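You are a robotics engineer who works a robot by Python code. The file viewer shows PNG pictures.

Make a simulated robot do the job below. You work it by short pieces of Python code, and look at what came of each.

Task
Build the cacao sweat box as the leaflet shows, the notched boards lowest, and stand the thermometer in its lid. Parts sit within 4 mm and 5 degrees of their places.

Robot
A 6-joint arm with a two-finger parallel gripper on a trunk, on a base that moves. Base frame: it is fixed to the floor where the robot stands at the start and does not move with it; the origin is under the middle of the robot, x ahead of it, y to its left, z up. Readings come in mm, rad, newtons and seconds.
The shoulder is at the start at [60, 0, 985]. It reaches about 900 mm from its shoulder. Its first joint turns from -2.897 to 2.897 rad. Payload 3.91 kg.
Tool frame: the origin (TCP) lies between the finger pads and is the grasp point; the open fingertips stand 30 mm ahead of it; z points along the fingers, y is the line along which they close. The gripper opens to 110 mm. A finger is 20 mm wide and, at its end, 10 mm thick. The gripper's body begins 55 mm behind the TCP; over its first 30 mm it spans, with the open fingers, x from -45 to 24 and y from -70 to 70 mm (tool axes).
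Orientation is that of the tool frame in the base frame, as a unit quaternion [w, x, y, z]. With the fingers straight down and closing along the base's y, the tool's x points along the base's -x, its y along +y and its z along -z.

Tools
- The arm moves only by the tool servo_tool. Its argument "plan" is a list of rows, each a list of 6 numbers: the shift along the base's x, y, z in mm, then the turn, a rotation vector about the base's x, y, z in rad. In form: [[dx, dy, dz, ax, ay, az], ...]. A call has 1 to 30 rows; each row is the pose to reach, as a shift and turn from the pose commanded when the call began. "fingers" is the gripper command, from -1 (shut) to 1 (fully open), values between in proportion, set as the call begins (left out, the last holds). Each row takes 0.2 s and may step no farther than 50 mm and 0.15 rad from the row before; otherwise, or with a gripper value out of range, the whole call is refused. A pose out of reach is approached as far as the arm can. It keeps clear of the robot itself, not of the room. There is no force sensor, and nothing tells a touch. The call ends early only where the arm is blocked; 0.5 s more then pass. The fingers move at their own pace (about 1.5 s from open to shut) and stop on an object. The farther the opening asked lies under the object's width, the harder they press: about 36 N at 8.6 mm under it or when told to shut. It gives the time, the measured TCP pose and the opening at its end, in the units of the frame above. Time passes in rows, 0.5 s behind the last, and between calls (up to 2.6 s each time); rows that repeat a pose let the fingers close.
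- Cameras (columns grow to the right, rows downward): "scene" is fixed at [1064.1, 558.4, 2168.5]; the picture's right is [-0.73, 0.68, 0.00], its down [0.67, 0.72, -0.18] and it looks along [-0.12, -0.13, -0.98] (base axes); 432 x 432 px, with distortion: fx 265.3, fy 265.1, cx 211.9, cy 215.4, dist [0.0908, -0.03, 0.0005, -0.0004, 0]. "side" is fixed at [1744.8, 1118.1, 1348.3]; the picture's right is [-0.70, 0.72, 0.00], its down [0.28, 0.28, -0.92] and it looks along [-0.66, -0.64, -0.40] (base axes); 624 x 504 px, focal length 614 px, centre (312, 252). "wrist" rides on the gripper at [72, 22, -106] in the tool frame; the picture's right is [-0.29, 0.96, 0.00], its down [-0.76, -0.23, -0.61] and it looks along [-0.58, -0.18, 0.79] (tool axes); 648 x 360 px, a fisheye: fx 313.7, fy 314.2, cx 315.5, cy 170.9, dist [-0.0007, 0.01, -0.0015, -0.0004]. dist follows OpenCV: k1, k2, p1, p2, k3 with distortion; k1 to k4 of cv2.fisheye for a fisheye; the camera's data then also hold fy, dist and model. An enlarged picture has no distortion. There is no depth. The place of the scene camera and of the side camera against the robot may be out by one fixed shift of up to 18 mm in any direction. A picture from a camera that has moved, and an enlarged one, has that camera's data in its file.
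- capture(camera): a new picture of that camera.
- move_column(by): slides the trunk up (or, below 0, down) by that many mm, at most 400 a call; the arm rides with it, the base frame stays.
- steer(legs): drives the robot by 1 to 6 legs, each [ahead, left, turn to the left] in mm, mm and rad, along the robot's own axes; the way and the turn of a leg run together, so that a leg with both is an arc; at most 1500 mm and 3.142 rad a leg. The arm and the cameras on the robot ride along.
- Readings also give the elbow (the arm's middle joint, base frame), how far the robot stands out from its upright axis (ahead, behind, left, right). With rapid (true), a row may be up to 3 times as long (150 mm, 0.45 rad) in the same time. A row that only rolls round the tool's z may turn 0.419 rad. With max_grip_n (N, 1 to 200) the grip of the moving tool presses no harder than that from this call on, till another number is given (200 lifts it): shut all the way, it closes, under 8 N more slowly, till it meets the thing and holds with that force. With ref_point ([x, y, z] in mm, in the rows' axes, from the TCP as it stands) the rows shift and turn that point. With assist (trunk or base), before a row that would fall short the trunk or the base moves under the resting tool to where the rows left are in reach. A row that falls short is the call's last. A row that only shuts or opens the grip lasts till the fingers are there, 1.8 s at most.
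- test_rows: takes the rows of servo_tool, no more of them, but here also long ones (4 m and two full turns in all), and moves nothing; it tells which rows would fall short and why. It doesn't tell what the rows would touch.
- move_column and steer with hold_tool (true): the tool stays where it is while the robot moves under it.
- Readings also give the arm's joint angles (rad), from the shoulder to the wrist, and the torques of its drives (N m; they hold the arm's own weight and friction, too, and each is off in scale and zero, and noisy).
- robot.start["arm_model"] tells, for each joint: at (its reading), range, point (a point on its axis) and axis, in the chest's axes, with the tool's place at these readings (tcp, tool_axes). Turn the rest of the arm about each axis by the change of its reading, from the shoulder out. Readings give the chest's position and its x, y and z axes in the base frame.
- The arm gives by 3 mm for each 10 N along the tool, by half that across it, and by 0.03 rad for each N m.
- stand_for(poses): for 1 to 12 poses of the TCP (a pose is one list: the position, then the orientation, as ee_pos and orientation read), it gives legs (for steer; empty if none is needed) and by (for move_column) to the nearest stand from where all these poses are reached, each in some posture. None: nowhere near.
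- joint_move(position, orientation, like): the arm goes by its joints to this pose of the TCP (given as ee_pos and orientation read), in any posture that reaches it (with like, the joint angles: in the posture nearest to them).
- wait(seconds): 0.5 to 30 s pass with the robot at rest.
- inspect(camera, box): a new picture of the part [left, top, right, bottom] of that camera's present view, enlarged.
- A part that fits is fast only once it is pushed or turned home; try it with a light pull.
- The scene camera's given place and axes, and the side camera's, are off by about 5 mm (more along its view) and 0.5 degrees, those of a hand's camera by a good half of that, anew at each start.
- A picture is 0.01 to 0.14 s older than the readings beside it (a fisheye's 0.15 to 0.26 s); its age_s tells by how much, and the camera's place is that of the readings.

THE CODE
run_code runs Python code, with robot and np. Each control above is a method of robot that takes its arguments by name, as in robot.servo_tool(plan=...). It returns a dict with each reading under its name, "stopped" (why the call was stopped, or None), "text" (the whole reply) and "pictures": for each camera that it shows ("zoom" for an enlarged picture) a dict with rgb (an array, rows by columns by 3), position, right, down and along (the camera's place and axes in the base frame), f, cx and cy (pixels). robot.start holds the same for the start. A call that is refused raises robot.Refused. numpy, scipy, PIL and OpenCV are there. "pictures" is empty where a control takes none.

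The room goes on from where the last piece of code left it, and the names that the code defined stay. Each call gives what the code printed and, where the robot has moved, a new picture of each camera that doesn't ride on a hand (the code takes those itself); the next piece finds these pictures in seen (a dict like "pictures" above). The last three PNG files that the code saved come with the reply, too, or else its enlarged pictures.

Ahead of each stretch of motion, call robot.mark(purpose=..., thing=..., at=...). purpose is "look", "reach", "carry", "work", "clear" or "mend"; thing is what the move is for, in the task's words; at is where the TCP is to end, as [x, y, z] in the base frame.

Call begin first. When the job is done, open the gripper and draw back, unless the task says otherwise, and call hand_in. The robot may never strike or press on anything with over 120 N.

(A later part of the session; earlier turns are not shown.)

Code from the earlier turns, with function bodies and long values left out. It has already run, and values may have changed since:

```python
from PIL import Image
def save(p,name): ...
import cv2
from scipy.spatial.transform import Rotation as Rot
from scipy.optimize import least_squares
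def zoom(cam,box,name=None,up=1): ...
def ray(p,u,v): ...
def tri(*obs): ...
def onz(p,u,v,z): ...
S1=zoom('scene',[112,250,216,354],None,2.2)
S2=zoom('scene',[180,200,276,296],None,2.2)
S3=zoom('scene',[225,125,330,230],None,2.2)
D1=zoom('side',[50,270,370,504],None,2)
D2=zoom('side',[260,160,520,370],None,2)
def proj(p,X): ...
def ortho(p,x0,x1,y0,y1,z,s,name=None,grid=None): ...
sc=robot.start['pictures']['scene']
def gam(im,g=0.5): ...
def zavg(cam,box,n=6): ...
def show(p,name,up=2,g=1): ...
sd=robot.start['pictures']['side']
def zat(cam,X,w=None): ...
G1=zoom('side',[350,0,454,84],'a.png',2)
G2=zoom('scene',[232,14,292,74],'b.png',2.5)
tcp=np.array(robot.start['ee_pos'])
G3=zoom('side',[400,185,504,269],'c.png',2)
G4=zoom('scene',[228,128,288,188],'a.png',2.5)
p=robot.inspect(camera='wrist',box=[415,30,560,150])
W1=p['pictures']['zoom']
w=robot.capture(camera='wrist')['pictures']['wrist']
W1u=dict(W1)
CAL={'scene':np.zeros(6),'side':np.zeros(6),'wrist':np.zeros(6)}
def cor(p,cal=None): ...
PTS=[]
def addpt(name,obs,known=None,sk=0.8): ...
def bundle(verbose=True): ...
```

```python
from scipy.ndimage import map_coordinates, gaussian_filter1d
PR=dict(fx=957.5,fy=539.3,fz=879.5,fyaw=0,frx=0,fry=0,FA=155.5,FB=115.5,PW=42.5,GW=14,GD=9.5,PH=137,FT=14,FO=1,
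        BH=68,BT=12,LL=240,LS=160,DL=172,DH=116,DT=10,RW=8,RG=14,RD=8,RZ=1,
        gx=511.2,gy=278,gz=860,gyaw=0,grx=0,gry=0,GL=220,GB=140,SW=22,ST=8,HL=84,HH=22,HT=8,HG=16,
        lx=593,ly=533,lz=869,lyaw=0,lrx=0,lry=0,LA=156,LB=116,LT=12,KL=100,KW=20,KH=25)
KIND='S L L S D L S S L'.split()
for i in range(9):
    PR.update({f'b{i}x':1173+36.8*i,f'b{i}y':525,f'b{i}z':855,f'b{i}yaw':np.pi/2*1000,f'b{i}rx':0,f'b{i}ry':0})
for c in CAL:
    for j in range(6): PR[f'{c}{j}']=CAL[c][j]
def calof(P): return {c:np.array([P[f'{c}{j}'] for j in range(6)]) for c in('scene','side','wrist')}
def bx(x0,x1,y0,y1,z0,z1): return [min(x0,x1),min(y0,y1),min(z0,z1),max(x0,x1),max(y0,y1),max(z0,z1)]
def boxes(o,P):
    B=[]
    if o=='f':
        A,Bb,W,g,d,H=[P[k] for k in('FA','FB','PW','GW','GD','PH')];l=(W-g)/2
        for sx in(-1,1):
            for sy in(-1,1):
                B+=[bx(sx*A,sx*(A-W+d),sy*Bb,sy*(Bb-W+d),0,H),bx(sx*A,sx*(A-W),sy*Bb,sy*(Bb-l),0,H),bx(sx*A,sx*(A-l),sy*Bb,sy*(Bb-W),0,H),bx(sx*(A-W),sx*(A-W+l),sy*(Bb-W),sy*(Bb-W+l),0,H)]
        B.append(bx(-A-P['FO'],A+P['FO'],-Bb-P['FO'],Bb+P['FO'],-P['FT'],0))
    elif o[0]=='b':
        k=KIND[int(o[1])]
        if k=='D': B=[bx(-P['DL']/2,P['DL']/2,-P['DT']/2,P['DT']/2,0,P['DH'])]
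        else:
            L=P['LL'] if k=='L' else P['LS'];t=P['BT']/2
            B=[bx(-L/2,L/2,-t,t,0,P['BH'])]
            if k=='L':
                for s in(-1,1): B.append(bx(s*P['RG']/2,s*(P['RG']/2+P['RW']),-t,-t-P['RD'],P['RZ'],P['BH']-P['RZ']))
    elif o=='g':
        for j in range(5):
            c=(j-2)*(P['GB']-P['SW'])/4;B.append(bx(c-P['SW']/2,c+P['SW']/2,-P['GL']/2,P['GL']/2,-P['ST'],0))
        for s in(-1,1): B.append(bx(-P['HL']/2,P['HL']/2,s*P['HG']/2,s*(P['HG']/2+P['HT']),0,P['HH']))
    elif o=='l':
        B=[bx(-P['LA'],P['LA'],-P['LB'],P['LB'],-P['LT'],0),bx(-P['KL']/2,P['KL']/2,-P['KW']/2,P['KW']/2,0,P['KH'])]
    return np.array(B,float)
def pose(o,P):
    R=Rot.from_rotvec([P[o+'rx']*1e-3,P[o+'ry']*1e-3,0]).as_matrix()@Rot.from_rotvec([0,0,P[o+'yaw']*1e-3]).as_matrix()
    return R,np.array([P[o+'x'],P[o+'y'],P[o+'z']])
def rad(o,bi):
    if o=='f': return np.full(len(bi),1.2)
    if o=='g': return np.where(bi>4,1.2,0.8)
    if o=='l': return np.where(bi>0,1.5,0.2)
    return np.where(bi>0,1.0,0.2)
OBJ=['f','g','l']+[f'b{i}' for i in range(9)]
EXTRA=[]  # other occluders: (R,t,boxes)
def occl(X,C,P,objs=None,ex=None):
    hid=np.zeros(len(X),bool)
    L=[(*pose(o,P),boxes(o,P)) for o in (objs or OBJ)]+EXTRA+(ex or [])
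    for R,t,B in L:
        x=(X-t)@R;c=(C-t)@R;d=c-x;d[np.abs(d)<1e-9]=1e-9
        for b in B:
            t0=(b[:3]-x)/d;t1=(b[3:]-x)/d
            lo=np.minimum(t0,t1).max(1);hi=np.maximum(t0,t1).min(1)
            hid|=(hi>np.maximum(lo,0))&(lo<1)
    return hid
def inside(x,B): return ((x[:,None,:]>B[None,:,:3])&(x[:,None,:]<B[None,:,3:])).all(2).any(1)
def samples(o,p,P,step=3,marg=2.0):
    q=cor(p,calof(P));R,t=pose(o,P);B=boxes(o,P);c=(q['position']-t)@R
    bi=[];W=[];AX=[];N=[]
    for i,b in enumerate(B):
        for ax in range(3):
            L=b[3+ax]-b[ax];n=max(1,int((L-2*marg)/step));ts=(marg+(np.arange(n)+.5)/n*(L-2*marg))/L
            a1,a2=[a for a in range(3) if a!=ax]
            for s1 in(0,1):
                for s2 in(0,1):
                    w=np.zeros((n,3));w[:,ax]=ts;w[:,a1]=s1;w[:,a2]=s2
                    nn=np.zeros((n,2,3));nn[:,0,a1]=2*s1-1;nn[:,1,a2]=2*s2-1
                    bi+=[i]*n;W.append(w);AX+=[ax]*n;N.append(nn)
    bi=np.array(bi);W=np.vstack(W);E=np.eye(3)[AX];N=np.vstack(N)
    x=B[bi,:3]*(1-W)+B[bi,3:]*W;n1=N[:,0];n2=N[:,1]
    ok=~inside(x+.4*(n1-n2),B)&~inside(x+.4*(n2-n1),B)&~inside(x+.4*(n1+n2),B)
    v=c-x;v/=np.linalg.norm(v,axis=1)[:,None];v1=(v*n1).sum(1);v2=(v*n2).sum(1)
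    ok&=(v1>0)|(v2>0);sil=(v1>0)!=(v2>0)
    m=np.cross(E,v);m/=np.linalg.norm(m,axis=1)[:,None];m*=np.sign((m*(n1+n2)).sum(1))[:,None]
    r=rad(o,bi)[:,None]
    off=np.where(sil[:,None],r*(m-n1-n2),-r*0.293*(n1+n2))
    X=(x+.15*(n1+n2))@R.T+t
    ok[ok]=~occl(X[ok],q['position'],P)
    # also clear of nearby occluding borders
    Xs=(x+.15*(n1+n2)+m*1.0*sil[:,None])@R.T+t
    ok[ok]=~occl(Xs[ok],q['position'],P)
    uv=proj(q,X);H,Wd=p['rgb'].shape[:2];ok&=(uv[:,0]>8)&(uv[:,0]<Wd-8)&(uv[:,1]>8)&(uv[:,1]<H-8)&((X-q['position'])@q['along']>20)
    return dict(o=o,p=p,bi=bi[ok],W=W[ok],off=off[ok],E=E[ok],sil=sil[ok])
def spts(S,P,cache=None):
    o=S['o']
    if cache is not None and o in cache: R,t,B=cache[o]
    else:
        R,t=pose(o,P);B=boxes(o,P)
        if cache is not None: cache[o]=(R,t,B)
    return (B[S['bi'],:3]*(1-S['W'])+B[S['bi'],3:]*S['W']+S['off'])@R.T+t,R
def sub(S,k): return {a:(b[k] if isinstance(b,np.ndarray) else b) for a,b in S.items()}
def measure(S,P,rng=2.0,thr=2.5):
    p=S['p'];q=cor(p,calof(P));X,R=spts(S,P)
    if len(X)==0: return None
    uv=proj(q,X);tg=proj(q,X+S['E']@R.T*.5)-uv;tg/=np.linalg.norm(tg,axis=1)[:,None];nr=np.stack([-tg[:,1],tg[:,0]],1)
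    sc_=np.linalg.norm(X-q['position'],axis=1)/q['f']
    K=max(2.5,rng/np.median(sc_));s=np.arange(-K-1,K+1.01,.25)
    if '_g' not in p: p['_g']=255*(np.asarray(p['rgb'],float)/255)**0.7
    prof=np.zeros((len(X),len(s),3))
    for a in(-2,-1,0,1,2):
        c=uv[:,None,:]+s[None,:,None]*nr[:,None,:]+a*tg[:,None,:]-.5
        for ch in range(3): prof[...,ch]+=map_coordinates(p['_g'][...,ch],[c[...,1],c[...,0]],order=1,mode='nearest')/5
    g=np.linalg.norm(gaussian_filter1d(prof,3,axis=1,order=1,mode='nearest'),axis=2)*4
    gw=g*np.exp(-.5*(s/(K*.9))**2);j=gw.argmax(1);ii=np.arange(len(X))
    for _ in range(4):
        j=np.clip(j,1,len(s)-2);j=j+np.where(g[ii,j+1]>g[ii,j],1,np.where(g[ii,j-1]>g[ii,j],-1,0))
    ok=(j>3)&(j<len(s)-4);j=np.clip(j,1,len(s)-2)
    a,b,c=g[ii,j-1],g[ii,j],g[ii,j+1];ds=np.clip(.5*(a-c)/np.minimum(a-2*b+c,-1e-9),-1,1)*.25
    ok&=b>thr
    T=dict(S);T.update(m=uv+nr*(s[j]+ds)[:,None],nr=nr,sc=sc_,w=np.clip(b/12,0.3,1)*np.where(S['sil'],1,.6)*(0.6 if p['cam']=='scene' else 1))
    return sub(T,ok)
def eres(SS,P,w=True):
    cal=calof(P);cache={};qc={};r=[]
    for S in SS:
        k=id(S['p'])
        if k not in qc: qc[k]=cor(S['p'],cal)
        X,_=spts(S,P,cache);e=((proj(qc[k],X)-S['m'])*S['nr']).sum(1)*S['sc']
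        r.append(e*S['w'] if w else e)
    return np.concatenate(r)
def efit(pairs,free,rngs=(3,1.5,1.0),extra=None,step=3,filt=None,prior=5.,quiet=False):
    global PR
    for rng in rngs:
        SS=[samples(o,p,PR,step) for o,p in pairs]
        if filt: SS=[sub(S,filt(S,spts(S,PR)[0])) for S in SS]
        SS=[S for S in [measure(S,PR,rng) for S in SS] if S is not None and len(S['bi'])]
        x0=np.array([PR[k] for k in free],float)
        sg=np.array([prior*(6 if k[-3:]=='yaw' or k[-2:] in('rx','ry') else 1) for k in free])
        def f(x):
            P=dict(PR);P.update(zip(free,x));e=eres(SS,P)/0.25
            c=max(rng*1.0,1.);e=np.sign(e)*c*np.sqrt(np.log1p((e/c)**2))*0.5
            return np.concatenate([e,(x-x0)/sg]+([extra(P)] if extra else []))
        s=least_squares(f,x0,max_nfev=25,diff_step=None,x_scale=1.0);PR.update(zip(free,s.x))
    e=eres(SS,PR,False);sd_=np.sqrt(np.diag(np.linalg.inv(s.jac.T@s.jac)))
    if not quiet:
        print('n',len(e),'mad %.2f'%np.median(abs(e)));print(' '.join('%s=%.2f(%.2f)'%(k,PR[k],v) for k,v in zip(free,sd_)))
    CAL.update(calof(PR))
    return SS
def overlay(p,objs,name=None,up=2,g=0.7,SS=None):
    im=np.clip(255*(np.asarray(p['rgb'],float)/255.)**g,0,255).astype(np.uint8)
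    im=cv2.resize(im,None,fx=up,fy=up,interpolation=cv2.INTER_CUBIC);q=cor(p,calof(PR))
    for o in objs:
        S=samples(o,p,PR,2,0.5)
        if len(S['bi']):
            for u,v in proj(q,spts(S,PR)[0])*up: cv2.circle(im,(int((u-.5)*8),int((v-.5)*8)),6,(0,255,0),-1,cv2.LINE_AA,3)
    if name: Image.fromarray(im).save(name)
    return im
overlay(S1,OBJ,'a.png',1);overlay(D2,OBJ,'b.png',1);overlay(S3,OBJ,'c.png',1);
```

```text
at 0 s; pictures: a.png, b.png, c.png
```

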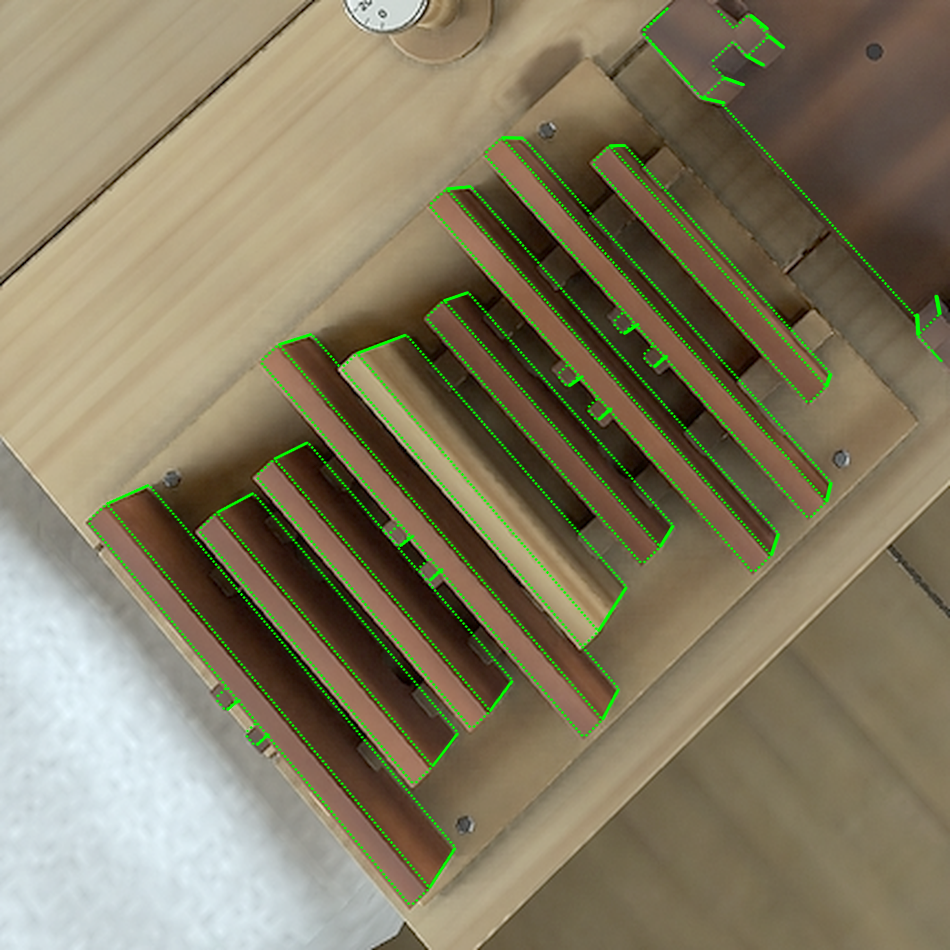

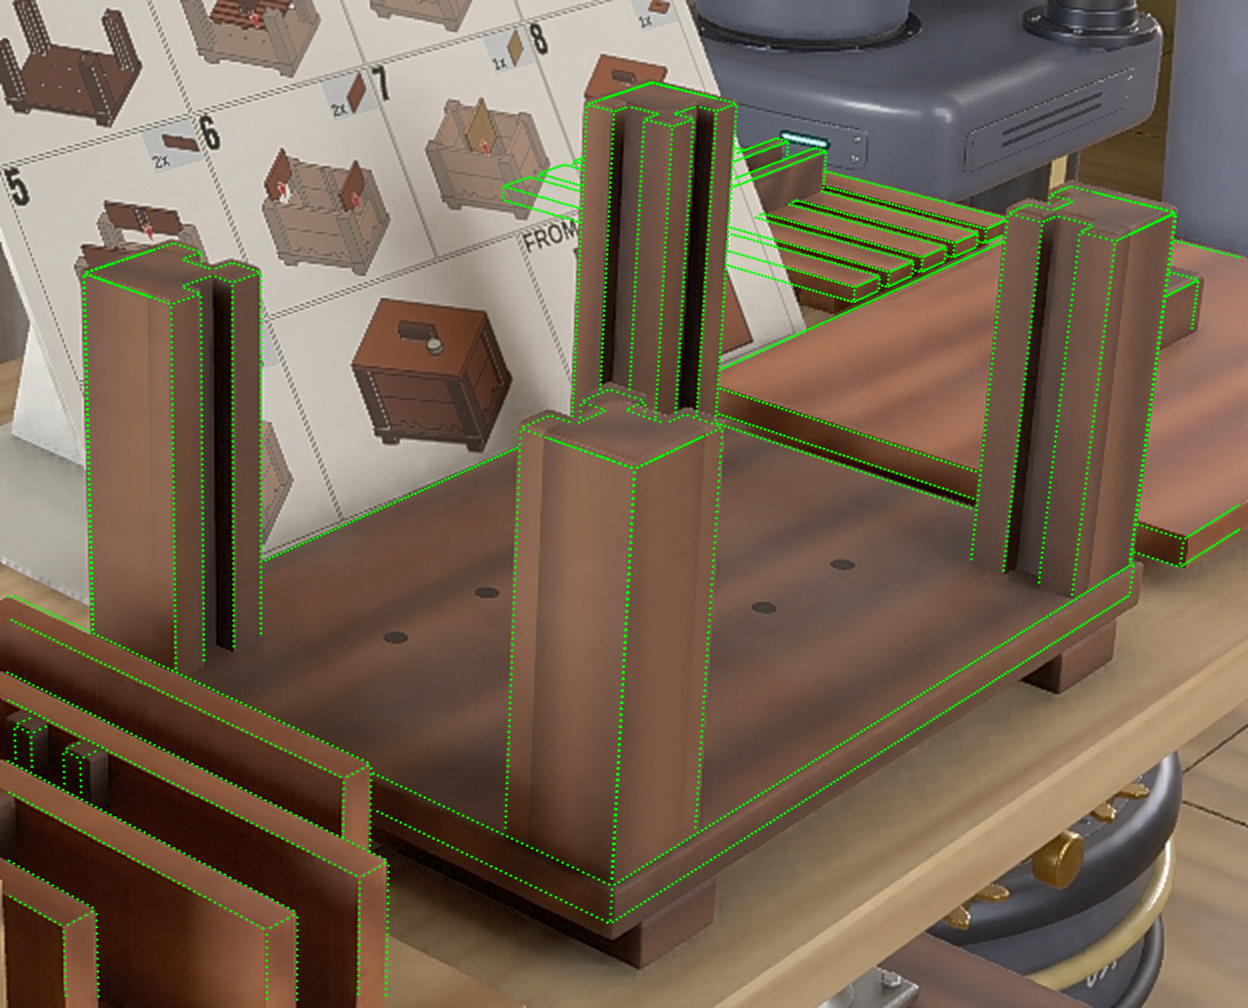

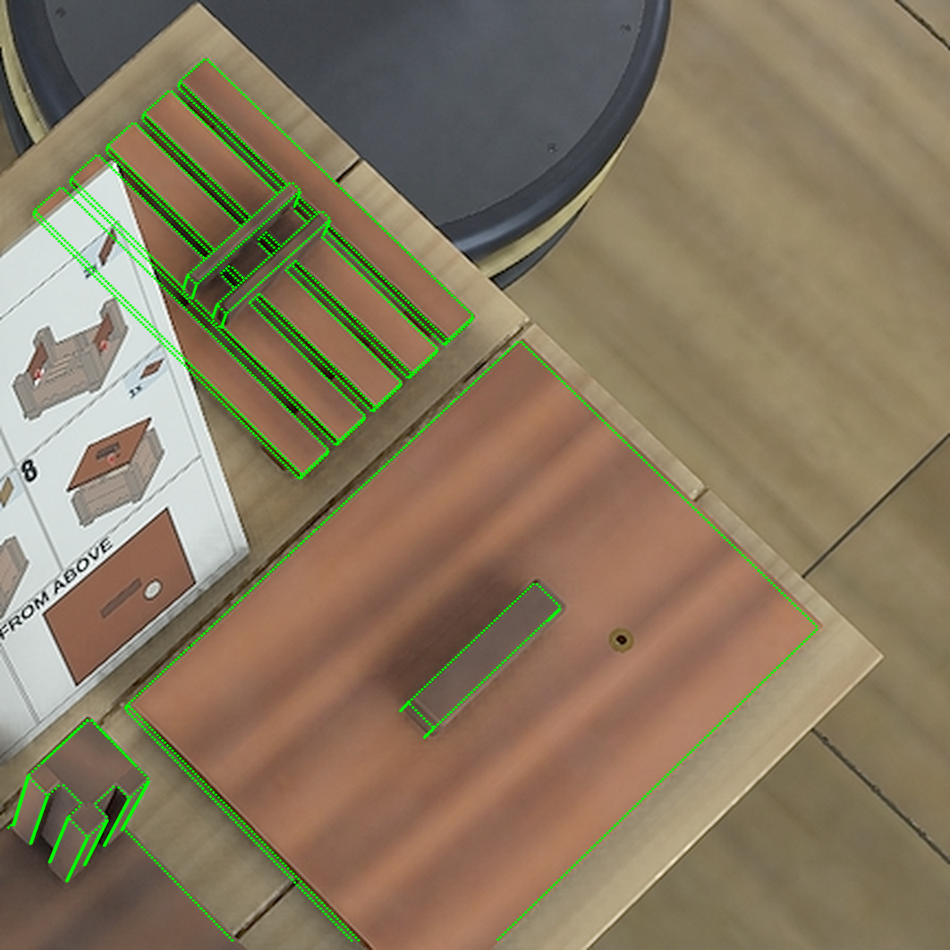

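```python
LF=zoom('side',[225,95,435,285]);LS_=zoom('scene',[160,138,260,243])
c=[tri((cor(LF),*a),(cor(LS_),*b)) for a,b in [((55,107),(17,277)),((454,32),(328,22)),((571,355),(388,201))]];print(c)
a,b,d=[x[0] for x in c];ex=(a-b)/np.linalg.norm(a-b);ey=(d-b)-ex*((d-b)@ex);Hl=np.linalg.norm(ey);ey/=Hl
EXTRA[:]=[(np.stack([ex,ey,np.cross(ex,ey)],1),b,np.array([[-3,-4,-3,np.linalg.norm(a-b)+3,Hl,3]]))]
PR.update(FT=18,FO=3,lx=589.5,ly=533,LT=14,KH=24,HL=82,HH=21)
V=[]
for X in [(1092,635,960),(822,635,960),(1092,445,960),(822,445,960),(1200,470,900),(1200,600,900),(1330,470,900),(1330,600,900),(1440,470,900),(1440,600,900),(560,560,870)]:
    V.append(zat('side',X+np.array([10,10,-4]),125))
for X,wd in [((890,540,930),72),((1040,540,930),72),((1240,525,900),72),((1400,525,900),72),((590,533,870),80),((511,278,870),60)]:
    V.append(zat('scene',X+np.array([10,10,-4]),wd))
V.append(zoom('side',[400,185,504,269]))
def ptres(P,names=('f0','f1','f2')):
    cal=calof(P);r=[]
    for Q in PTS:
        if Q['known'] is not None:
            X,e=tri(*[(cor(p,cal),*uv) for p,uv in Q['obs']])
            r+=list((X-Q['known'])/Q['sk'])
            (o1,d1),(o2,d2)=[ray(cor(p,cal),*uv) for p,uv in Q['obs']];n=np.cross(d1,d2);r.append((o1-o2)@n/np.linalg.norm(n)/0.7)
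    r+=list(cal['wrist'][:3]/2)+list(cal['wrist'][3:]/4)+list((cal['scene'][:3]-cal['side'][:3])/7)+list(cal['scene'][3:]/6)+list(cal['side'][3:]/6)
    return np.array(r)
W1['cam']='wrist'
pairs=[(o,p) for p in V for o in OBJ]
def flt(S,X):
    k=np.ones(len(X),bool)
    if S['o'][0]=='b': k&=X[:,2]>PR[S['o']+'z']+PR['BH']*0.6
    return k
free=[f'{c}{j}' for c in('scene','side') for j in range(6)]+'fx fy fz fyaw FA FB PW GW GD PH FT FO BT LL LS DL DT RW RG RD RZ gx gy gz gyaw GL GB SW ST HL HH HT HG lx ly lz lyaw LA LB LT KL KW KH'.split()+[f'b{i}{k}' for i in range(9) for k in('x','y','z','yaw')]
import time;t=time.time()
SS=efit(pairs,free,(3,1.5,1),ptres,step=5,filt=flt);print(time.time()-t)
```

```text
[(array([1042.71,  231.89, 1106.56]), [0.2, 0.2]), (array([ 625.38,  248.54, 1105.76]), [0.5, 0.5]), (array([638.36, 400.51, 857.18]), [1.5, 1.5])]
n 8584 mad 0.11
scene0=-4.11(1.28) scene1=-6.05(1.27) scene2=2.80(1.31) scene3=-5.72(0.59) scene4=4.57(0.56) scene5=-1.24(1.14) side0=-12.20(2.00) side1=-7.69(2.00) side2=3.22(0.68) side3=-3.48(0.27) side4=-1.73(0.23) side5=2.37(1.14) fx=957.54(0.95) fy=538.15(0.94) fz=877.65(0.59) fyaw=0.77(1.15) FA=155.78(0.19) FB=116.04(0.15) PW=43.32(0.06) GW=13.54(0.10) GD=8.89(0.24) PH=139.25(0.19) FT=17.19(0.18) FO=3.10(0.07) BT=11.74(0.05) LL=239.97(0.36) LS=160.44(0.27) DL=172.75(0.30) DT=10.75(0.13) RW=11.80(0.18) RG=15.08(0.24) RD=7.05(0.11) RZ=0.17(0.21) gx=511.09(0.53) gy=277.03(0.53) gz=859.74(0.57) gyaw=1.35(1.34) GL=219.92(0.37) GB=141.29(0.23) SW=21.98(0.09) ST=8.41(0.12) HL=77.88(0.71) HH=21.83(0.17) HT=7.40(0.27) HG=18.14(0.34) lx=590.69(0.74) ly=532.41(0.73) lz=867.75(0.58) lyaw=0.97(1.24) LA=156.05(0.20) LB=116.09(0.15) LT=13.59(0.09) KL=103.61(1.02) KW=20.00(0.33) KH=26.37(0.24) b0x=1173.27(1.12) b0y=523.61(1.11) b0z=853.65(0.59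) b0yaw=1572.79(1.80) b1x=1209.88(1.16) b1y=523.51(1.14) b1z=853.60(0.59) b1yaw=1572.56(1.45) b2x=1246.66(1.19) b2y=523.54(1.18) b2z=853.66(0.59) b2yaw=1572.17(1.40) b3x=1283.42(1.23) b3y=523.55(1.21) b3z=853.60(0.62) b3yaw=1573.35(2.19) b4x=1320.29(1.26) b4y=523.72(1.24) b4z=853.56(0.58) b4yaw=1571.20(1.55) b5x=1356.99(1.30) b5y=523.70(1.28) b5z=853.79(0.61) b5yaw=1572.11(1.34) b6x=1393.76(1.33) b6y=523.79(1.32) b6z=853.85(0.61) b6yaw=1572.37(1.52) b7x=1430.50(1.37) b7y=523.75(1.36) b7z=853.84(0.62) b7yaw=1572.23(1.64) b8x=1467.06(1.41) b8y=523.67(1.39) b8z=853.51(0.63) b8yaw=1572.24(1.34)
46.52758026123047
at 0 s; pictures: 065_zoom.png, 066_zoom.png, 067_zoom.png
```

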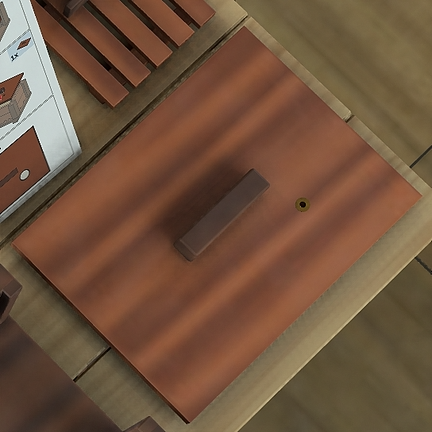

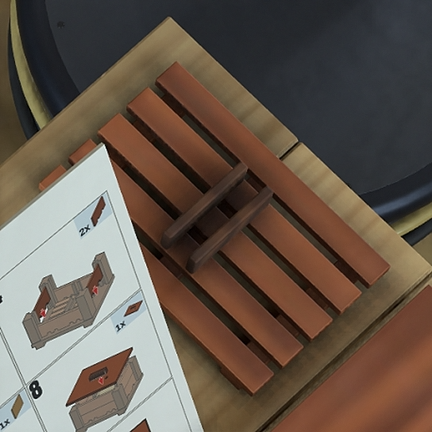

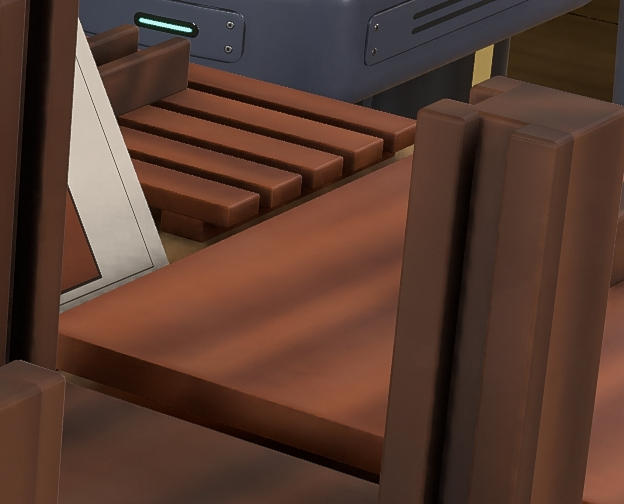

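```python
p=zat('side',(1477,655,885),104);Image.fromarray(np.hstack([overlay(p,OBJ,None,2)[:,300:950],overlay(p,[],None,2)[:,300:950]])).save('a.png')
p=zat('side',(1480,535,885),104);overlay(p,OBJ,'b.png',2)
p=zat('side',(1375,625,885),104);overlay(p,OBJ,'c.png',2)
```

```text
at 0 s; pictures: a.png, b.png, c.png
```

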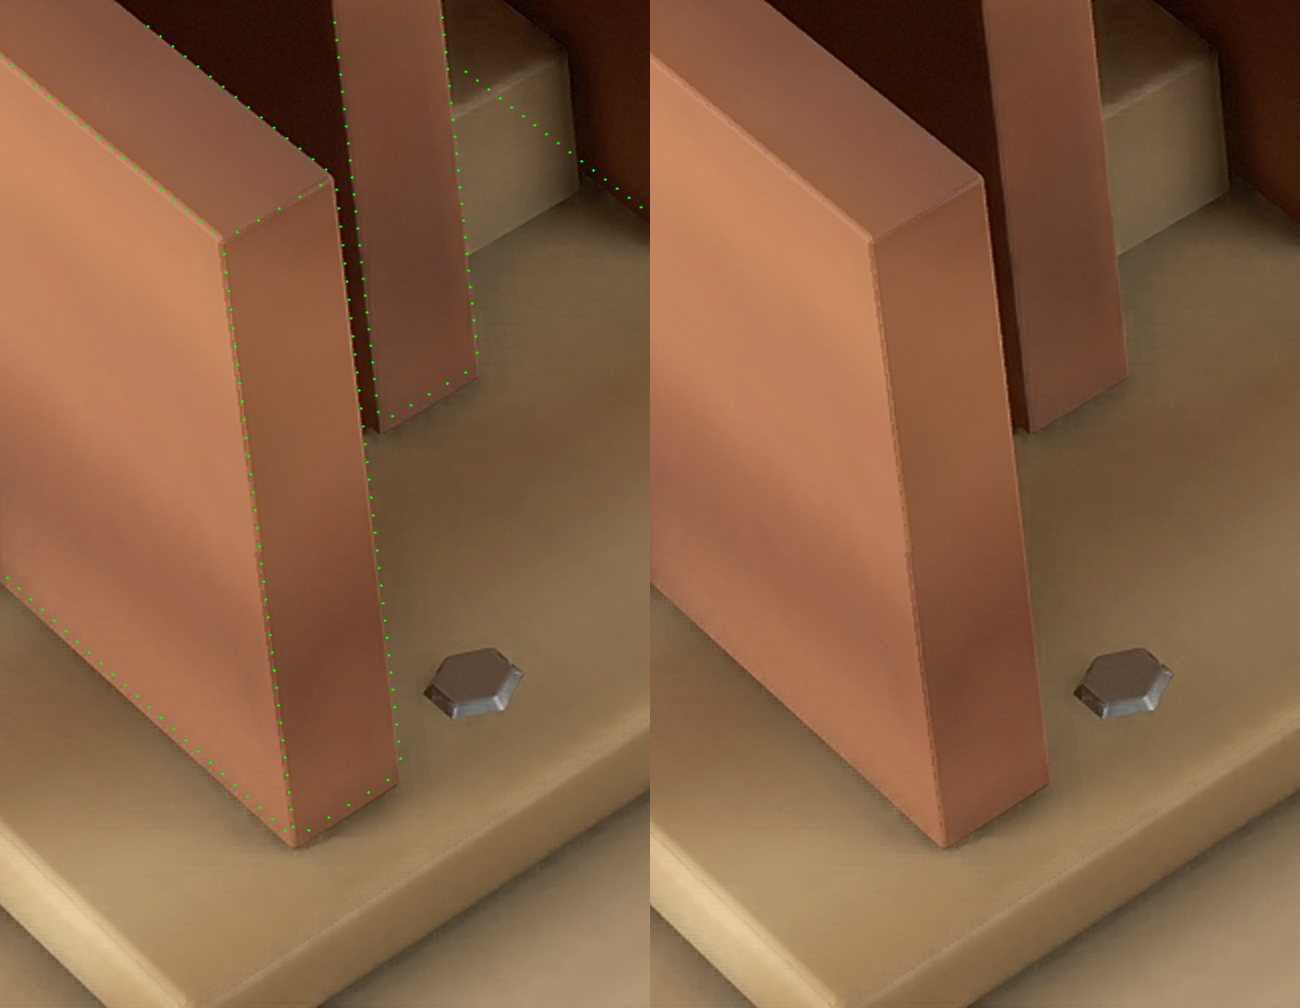

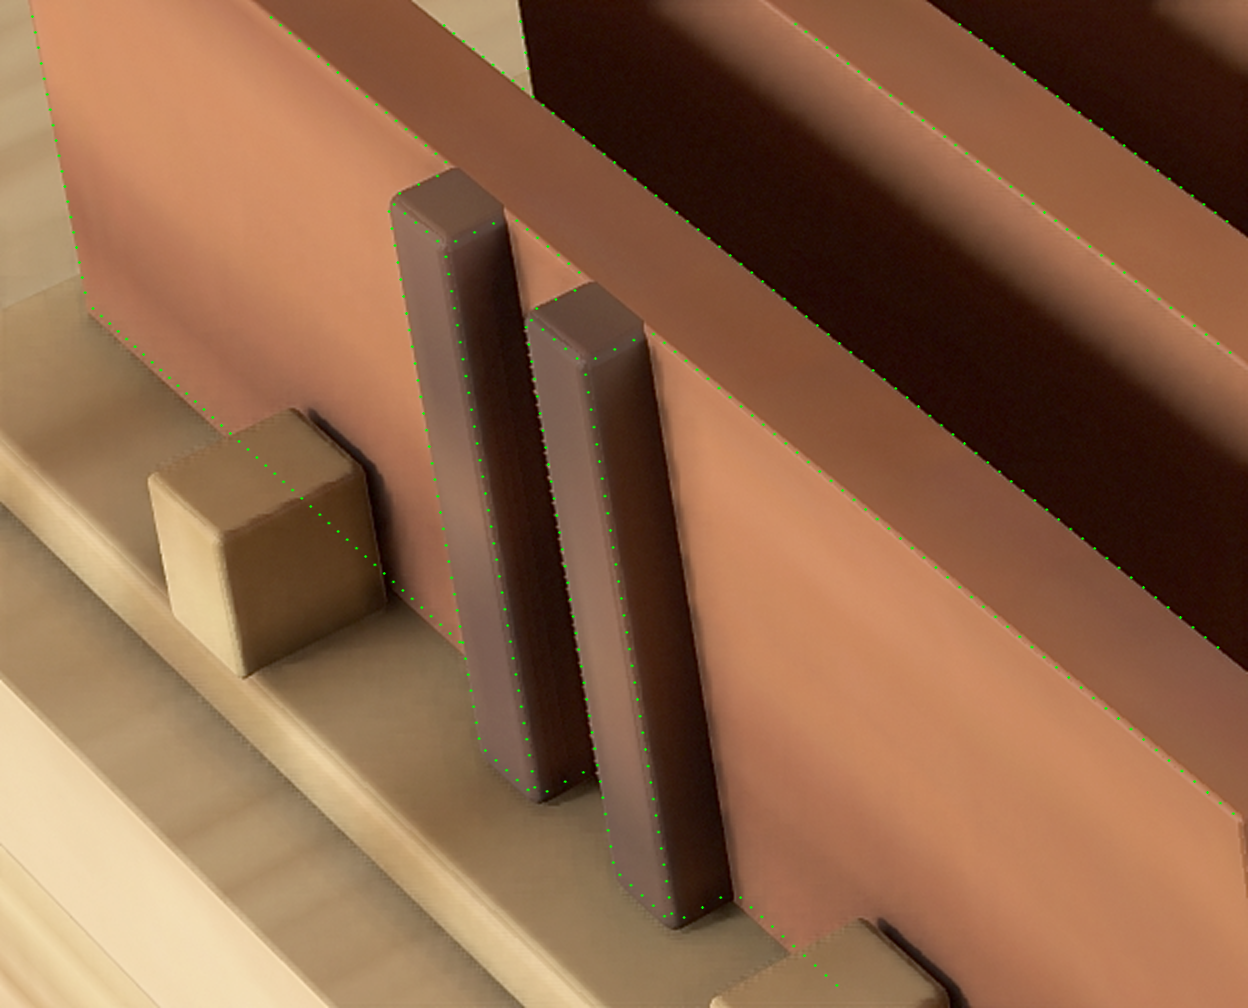

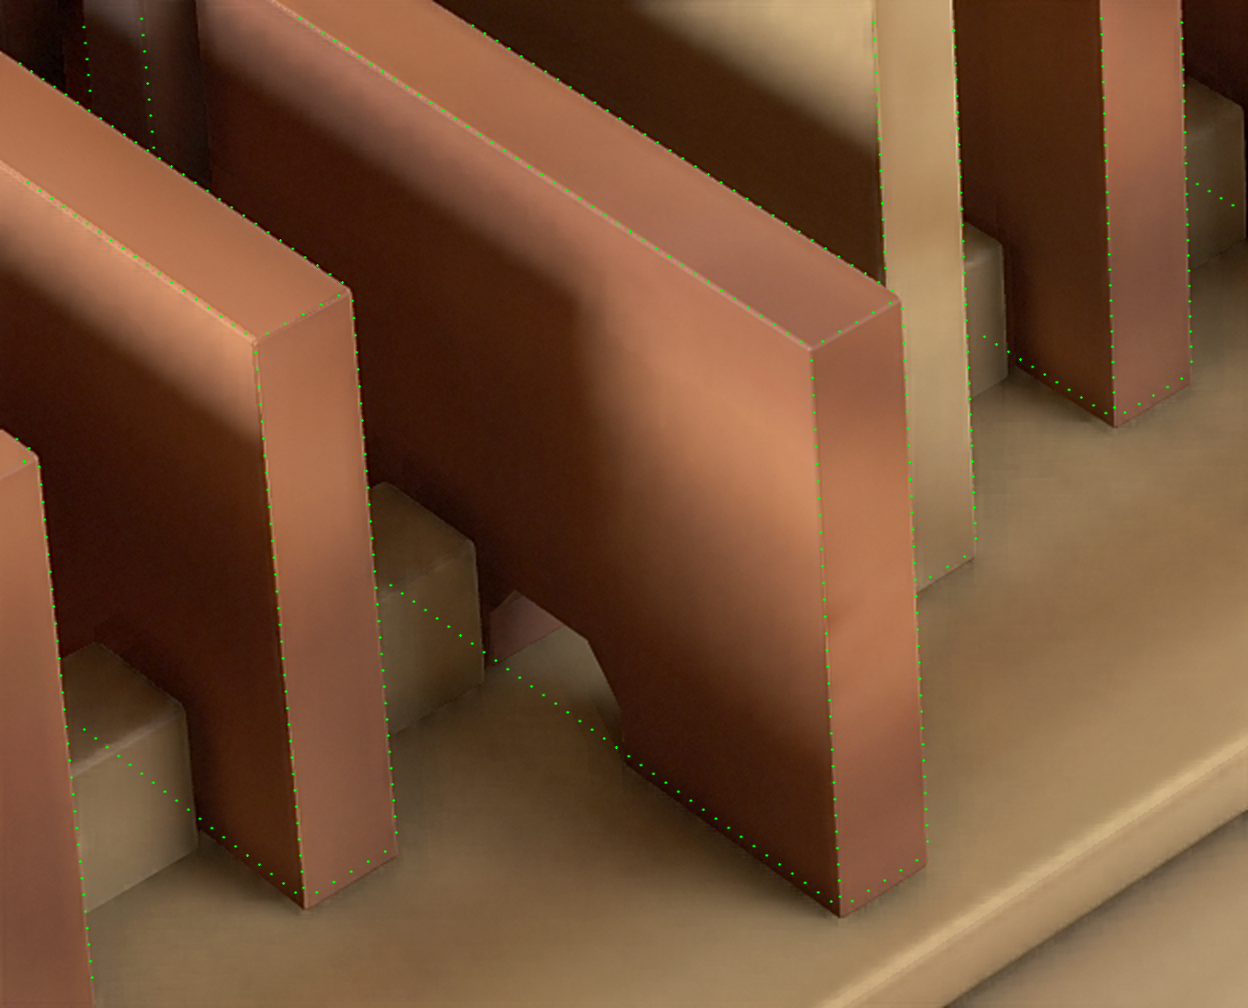

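```python
def rad(o,bi):
    if o=='f': return np.full(len(bi),1.2)
    if o=='g': return np.where(bi>4,1.2,0.8)
    if o=='l': return np.where(bi>0,1.5,0.3)
    return np.where(bi>0,1.0,0.4)
for i in range(9): PR[f'b{i}z']-=1.7
PR.update(BH=69.7,DH=117.7,RZ=0.1,RD=8,RW=10)
Vs=[zat('side',X,104) for X in[(1477,655,885),(1480,535,885),(1375,625,885),(1477,420,885),(1240,625,885)]]
def flt2(S,X):
    k=np.ones(len(X),bool)
    if S['o'][0]=='b': k&=(X[:,2]>PR[S['o']+'z']+25)|(abs(X[:,1]-523.6)>95)|(S['bi']>0)|((abs(X[:,1]-523.6)>72)&(KIND[int(S['o'][1])]!='L'))
    return k
SS=efit([(f'b{i}',p) for p in V[4:10]+V[13:15]+Vs for i in range(9)],'BH DH BT LL LS DL DT RW RG RD'.split()+[f'b{i}{k}' for i in range(9) for k in('x','y','z','yaw')],(1.5,1),None,step=4,filt=flt2)
T1=zoom('side',[150,215,274,315],None,1.6)
T2=zoom('scene',[140,232,176,268],'a.png',2)
T3=zoom('scene',[255,175,305,225],'b.png',2)
```

```text
n 4949 mad 0.10
BH=69.47(0.10) DH=116.99(0.47) BT=11.83(0.03) LL=240.06(0.11) LS=160.58(0.12) DL=172.71(0.17) DT=10.89(0.11) RW=11.80(0.13) RG=15.07(0.17) RD=6.95(0.06) b0x=1173.24(0.10) b0y=523.61(0.16) b0z=852.22(0.15) b0yaw=1572.62(1.49) b1x=1209.90(0.07) b1y=523.48(0.08) b1z=852.21(0.12) b1yaw=1572.19(0.67) b2x=1246.64(0.06) b2y=523.55(0.09) b2z=852.24(0.12) b2yaw=1572.02(0.62) b3x=1283.41(0.07) b3y=523.56(0.11) b3z=852.21(0.15) b3yaw=1572.60(1.42) b4x=1320.25(0.06) b4y=523.65(0.07) b4z=852.57(0.46) b4yaw=1571.81(0.86) b5x=1356.99(0.05) b5y=523.67(0.08) b5z=852.38(0.12) b5yaw=1572.09(0.51) b6x=1393.74(0.05) b6y=523.73(0.10) b6z=852.43(0.13) b6yaw=1572.11(0.74) b7x=1430.49(0.06) b7y=523.72(0.11) b7z=852.41(0.14) b7yaw=1571.82(0.75) b8x=1467.12(0.05) b8y=523.63(0.10) b8z=852.20(0.13) b8yaw=1572.09(0.36)
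at 0 s; pictures: a.png, b.png
```

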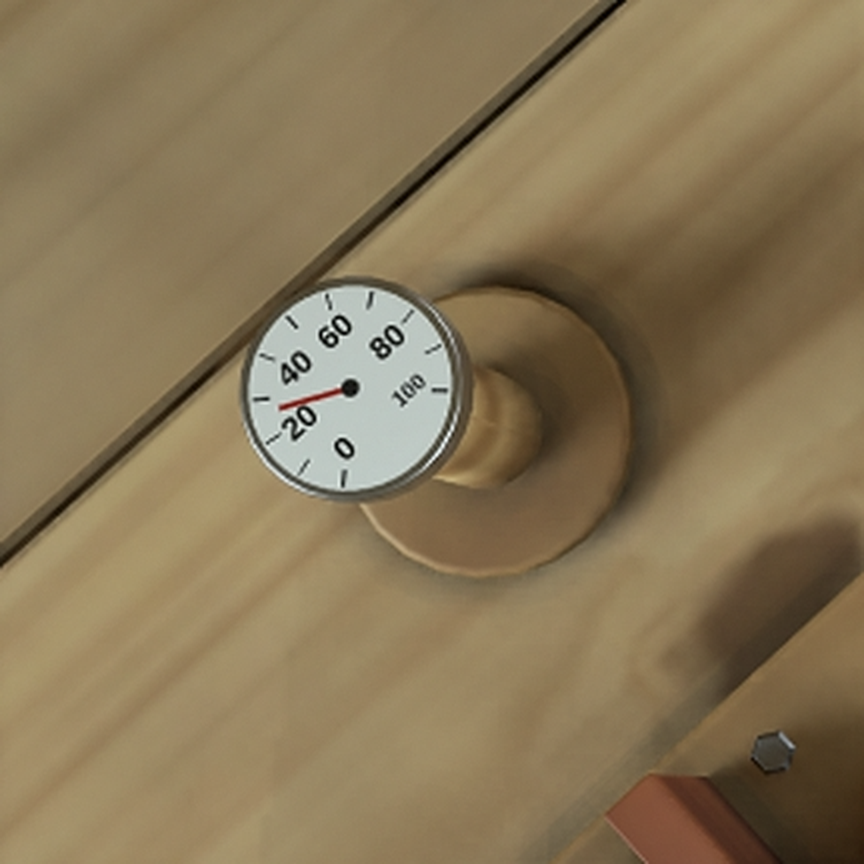

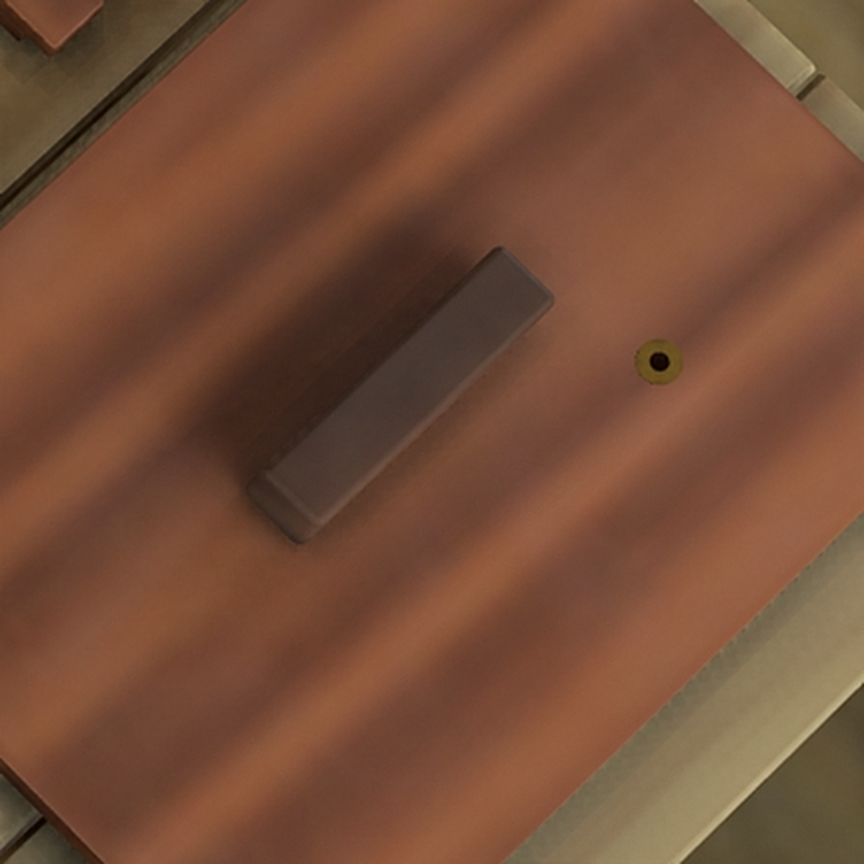

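```python
TH,e=tri((cor(T1),402,150),(cor(T2),350,387));print('dial top',TH,e)
HO=onz(cor(T3),659,361,PR['lz']);print('hole',HO,HO-[PR['lx'],PR['ly'],PR['lz']], np.linalg.norm(onz(cor(T3),649,361,PR['lz'])-onz(cor(T3),669,361,PR['lz'])))
print('dial dia',np.linalg.norm(onz(cor(T2),241,387,TH[2])-onz(cor(T2),461,387,TH[2])))
R0=Rot.from_matrix(np.diag([-1.,1,-1]))
def RD(yaw): return Rot.from_rotvec([0,0,yaw])*R0
def q2R(q): return Rot.from_quat([q[1],q[2],q[3],q[0]])
def R2q(R): x,y,z,w=R.as_quat();return [float(w),float(x),float(y),float(z)]
ST=dict(p=np.array(robot.start['ee_pos'],float),R=q2R(robot.start['orientation']),n=1,last=robot.start)
LOG=[]
def path_rows(wps,v=42,w=0.13,blend=40,ease=True,vend=None):
    # wps: list of (pos,Rot); corners rounded; returns absolute rows
    P=[ST['p']]+[np.array(a,float) for a,b in wps];Rs=[ST['R']]+[b for a,b in wps]
    rv=[np.zeros(3)]
    for a,b in zip(Rs[:-1],Rs[1:]): rv.append(rv[-1]+(b*a.inv()).as_rotvec())
    Q=np.hstack([np.array(P),np.array(rv)*v/w])
    nrm=lambda d:np.maximum(np.linalg.norm(d[...,:3],axis=-1),np.linalg.norm(d[...,3:],axis=-1))
    bl=blend if hasattr(blend,'__len__') else [blend]*len(Q)
    pts=[Q[0]]
    for i in range(1,len(Q)-1):
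        a=Q[i-1]-Q[i];b=Q[i+1]-Q[i];la=nrm(a);lb=nrm(b);A=Q[i]+a/la*min(bl[i-1],la*.5);B=Q[i]+b/lb*min(bl[i-1],lb*.5)
        for t in np.linspace(0,1,12): pts.append((1-t)**2*A+2*t*(1-t)*Q[i]+t*t*B)
    pts.append(Q[-1]);pts=np.array(pts);s=np.concatenate([[0],np.cumsum(nrm(np.diff(pts,axis=0)))]);L=s[-1]
    n=1
    while True:
        wt=np.ones(n)
        if ease:
            k=np.arange(n);wt=np.minimum(1,np.minimum((k+1)/2.6,(n-k)/3.2))
        if L/wt.sum()*wt.max()<=v and L/wt.sum()<=v*1.3: break
        n+=1
    ss=np.cumsum(wt)/wt.sum()*L
    rows=np.stack([np.interp(ss,s,pts[:,j]) for j in range(6)],1);rows[:,3:]*=w/v;rows[:,:3]-=ST['p']
    rows[-1,3:]=rows[-1,3:] if np.linalg.norm(rv[-1])>3.0 else (Rs[-1]*Rs[0].inv()).as_rotvec()
    return rows
def brief(r):
    R=q2R(r['orientation']);print('t',r['clock'],'stop',r['stopped'],'pos',r['ee_pos'],'d',np.array(r['ee_pos'])-ST['p'],'drot(mrad)',(R*ST['R'].inv()).as_rotvec()*1e3,'gap',r['finger_gap']);print(' q',r['joint angles'],'tau',r['joint torques'],'chest',r['chest position'])
def run(rows,**kw):
    rows=np.array(rows,float);r=robot.servo_tool(plan=rows.tolist(),**kw)
    ST['p']=ST['p']+rows[-1,:3];ST['R']=Rot.from_rotvec(rows[-1,3:])*ST['R'];ST['last']=r
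    LOG.append((ST['p'].copy(),ST['R'],r));brief(r)
    if r['stopped']: print(r['text'])
    return r
def go(wps,fingers=None,test=False,max_grip_n=None,**kw):
    rows=path_rows(wps,**kw)
    if test: print(len(rows),robot.test_rows(plan=rows.tolist())['text']);return rows
    a={}
    if fingers is not None: a['fingers']=fingers
    if max_grip_n is not None: a['max_grip_n']=max_grip_n
    return run(rows,**a)
def fg(mm): return mm/55-1
G=np.array([PR['gx'],PR['gy'],PR['gz']])
rows=go([(G+[0,0,150],RD(0)),(G+[0,0,68],RD(0))],test=True,blend=70);print(rows+np.r_[ST['p'],0,0,0])
poses=[[*TH+[0,0,140],*R2q(RD(-np.pi/2))],[591,532,900,*R2q(RD(0))],[591,532,1090,*R2q(RD(0))],[1467,524,930,*R2q(RD(-np.pi/2))],[1467,524,1130,*R2q(RD(-np.pi/2))],[957,444,1130,*R2q(RD(0))]]
print(robot.stand_for(poses=[[float(x) for x in p] for p in poses])['text'])
```

```text
dial top [1191.21  319.55  980.54] [0.0, 0.0]
hole [522.71 576.56 867.75] [-67.98  44.16   0.  ] 5.857857071369128
dial dia 40.7821087113944
13 every row is in reach
[[ 332.9    38.63 1186.56    0.      0.     -0.  ]
 [ 348.49   59.49 1171.09    0.      0.     -0.  ]
 [ 368.75   86.61 1150.98    0.      0.     -0.  ]
 [ 389.02  113.72 1130.87    0.      0.     -0.  ]
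 [ 409.29  140.84 1110.76    0.      0.     -0.  ]
 [ 429.56  167.96 1090.64    0.      0.     -0.  ]
 [ 449.83  195.08 1070.53    0.      0.     -0.  ]
 [ 470.1   222.19 1050.42    0.      0.     -0.  ]
 [ 489.72  248.45 1028.67    0.      0.     -0.  ]
 [ 505.58  269.66  999.83    0.      0.     -0.  ]
 [ 511.09  277.03  964.66    0.      0.     -0.  ]
 [ 511.09  277.03  940.05    0.      0.     -0.  ]
 [ 511.09  277.03  927.74    0.      0.     -0.  ]]
legs: None
by: None
at 0 s; pictures: scene, side
```

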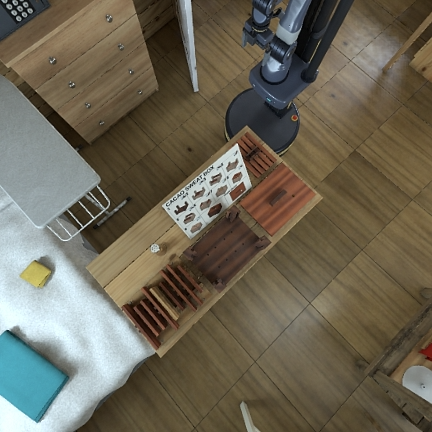

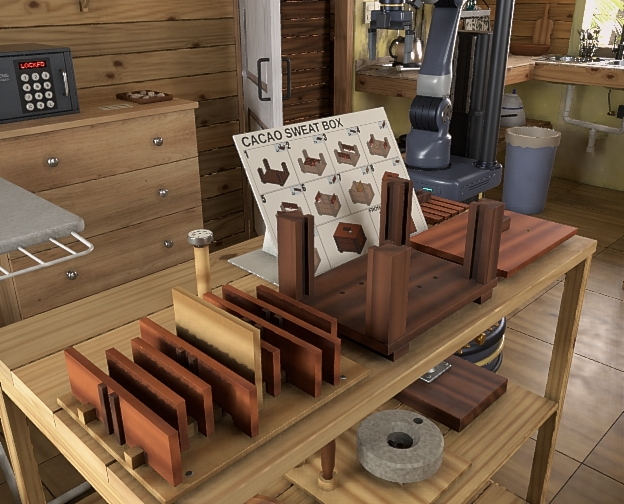

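```python
robot.mark(purpose='reach',thing='slatted grate',at=[float(G[0]),float(G[1]),float(G[2]+33)])
r=go([(G+[0,0,150],RD(0)),(G+[0,0,66],RD(0))],fingers=fg(56),blend=70)
print(r['pictures'].keys())
w=robot.capture(camera='wrist')['pictures']['wrist'];w['cam']='wrist';Wg=w
overlay(w,['g','l'],'a.png',2)
def zat(cam,X,w=None):
    p0=dict(sc if cam=='scene' else sd);p0['cam']=cam
    u,v=proj(cor(p0),X)
    if cam=='scene':
        w=w or 72;h=w
    else:
        w=w or 104;h=w*504/624
    H,W=p0['rgb'].shape[:2];u=np.clip(u,w/2,W-w/2);v=np.clip(v,h/2,H-h/2)
    return zoom(cam,[u-w/2,v-h/2,u+w/2,v+h/2])
Hs=zat('scene',ST['p']+[0,0,0],60);overlay(Hs,['g'],'b.png',2.3)
Hd=zat('side',ST['p']+[0,0,20],104);overlay(Hd,['g'],'c.png',2)
```

```text
t 3.7 stop None pos [510.8, 277.1, 926.4] d [-0.29  0.07  0.66] drot(mrad) [ 0. -4.  2.] gap 55.8
 q [-0.552, 0.735, 0.0, 1.185, -0.002, 1.22, 0.552] tau [0.56, -17.92, -0.07, -5.28, 0.0, 0.13, 0.07] chest [0.2, 1.7, 984.9]
dict_keys([])
at 4 s; pictures: scene, side, a.png, b.png, c.png
```

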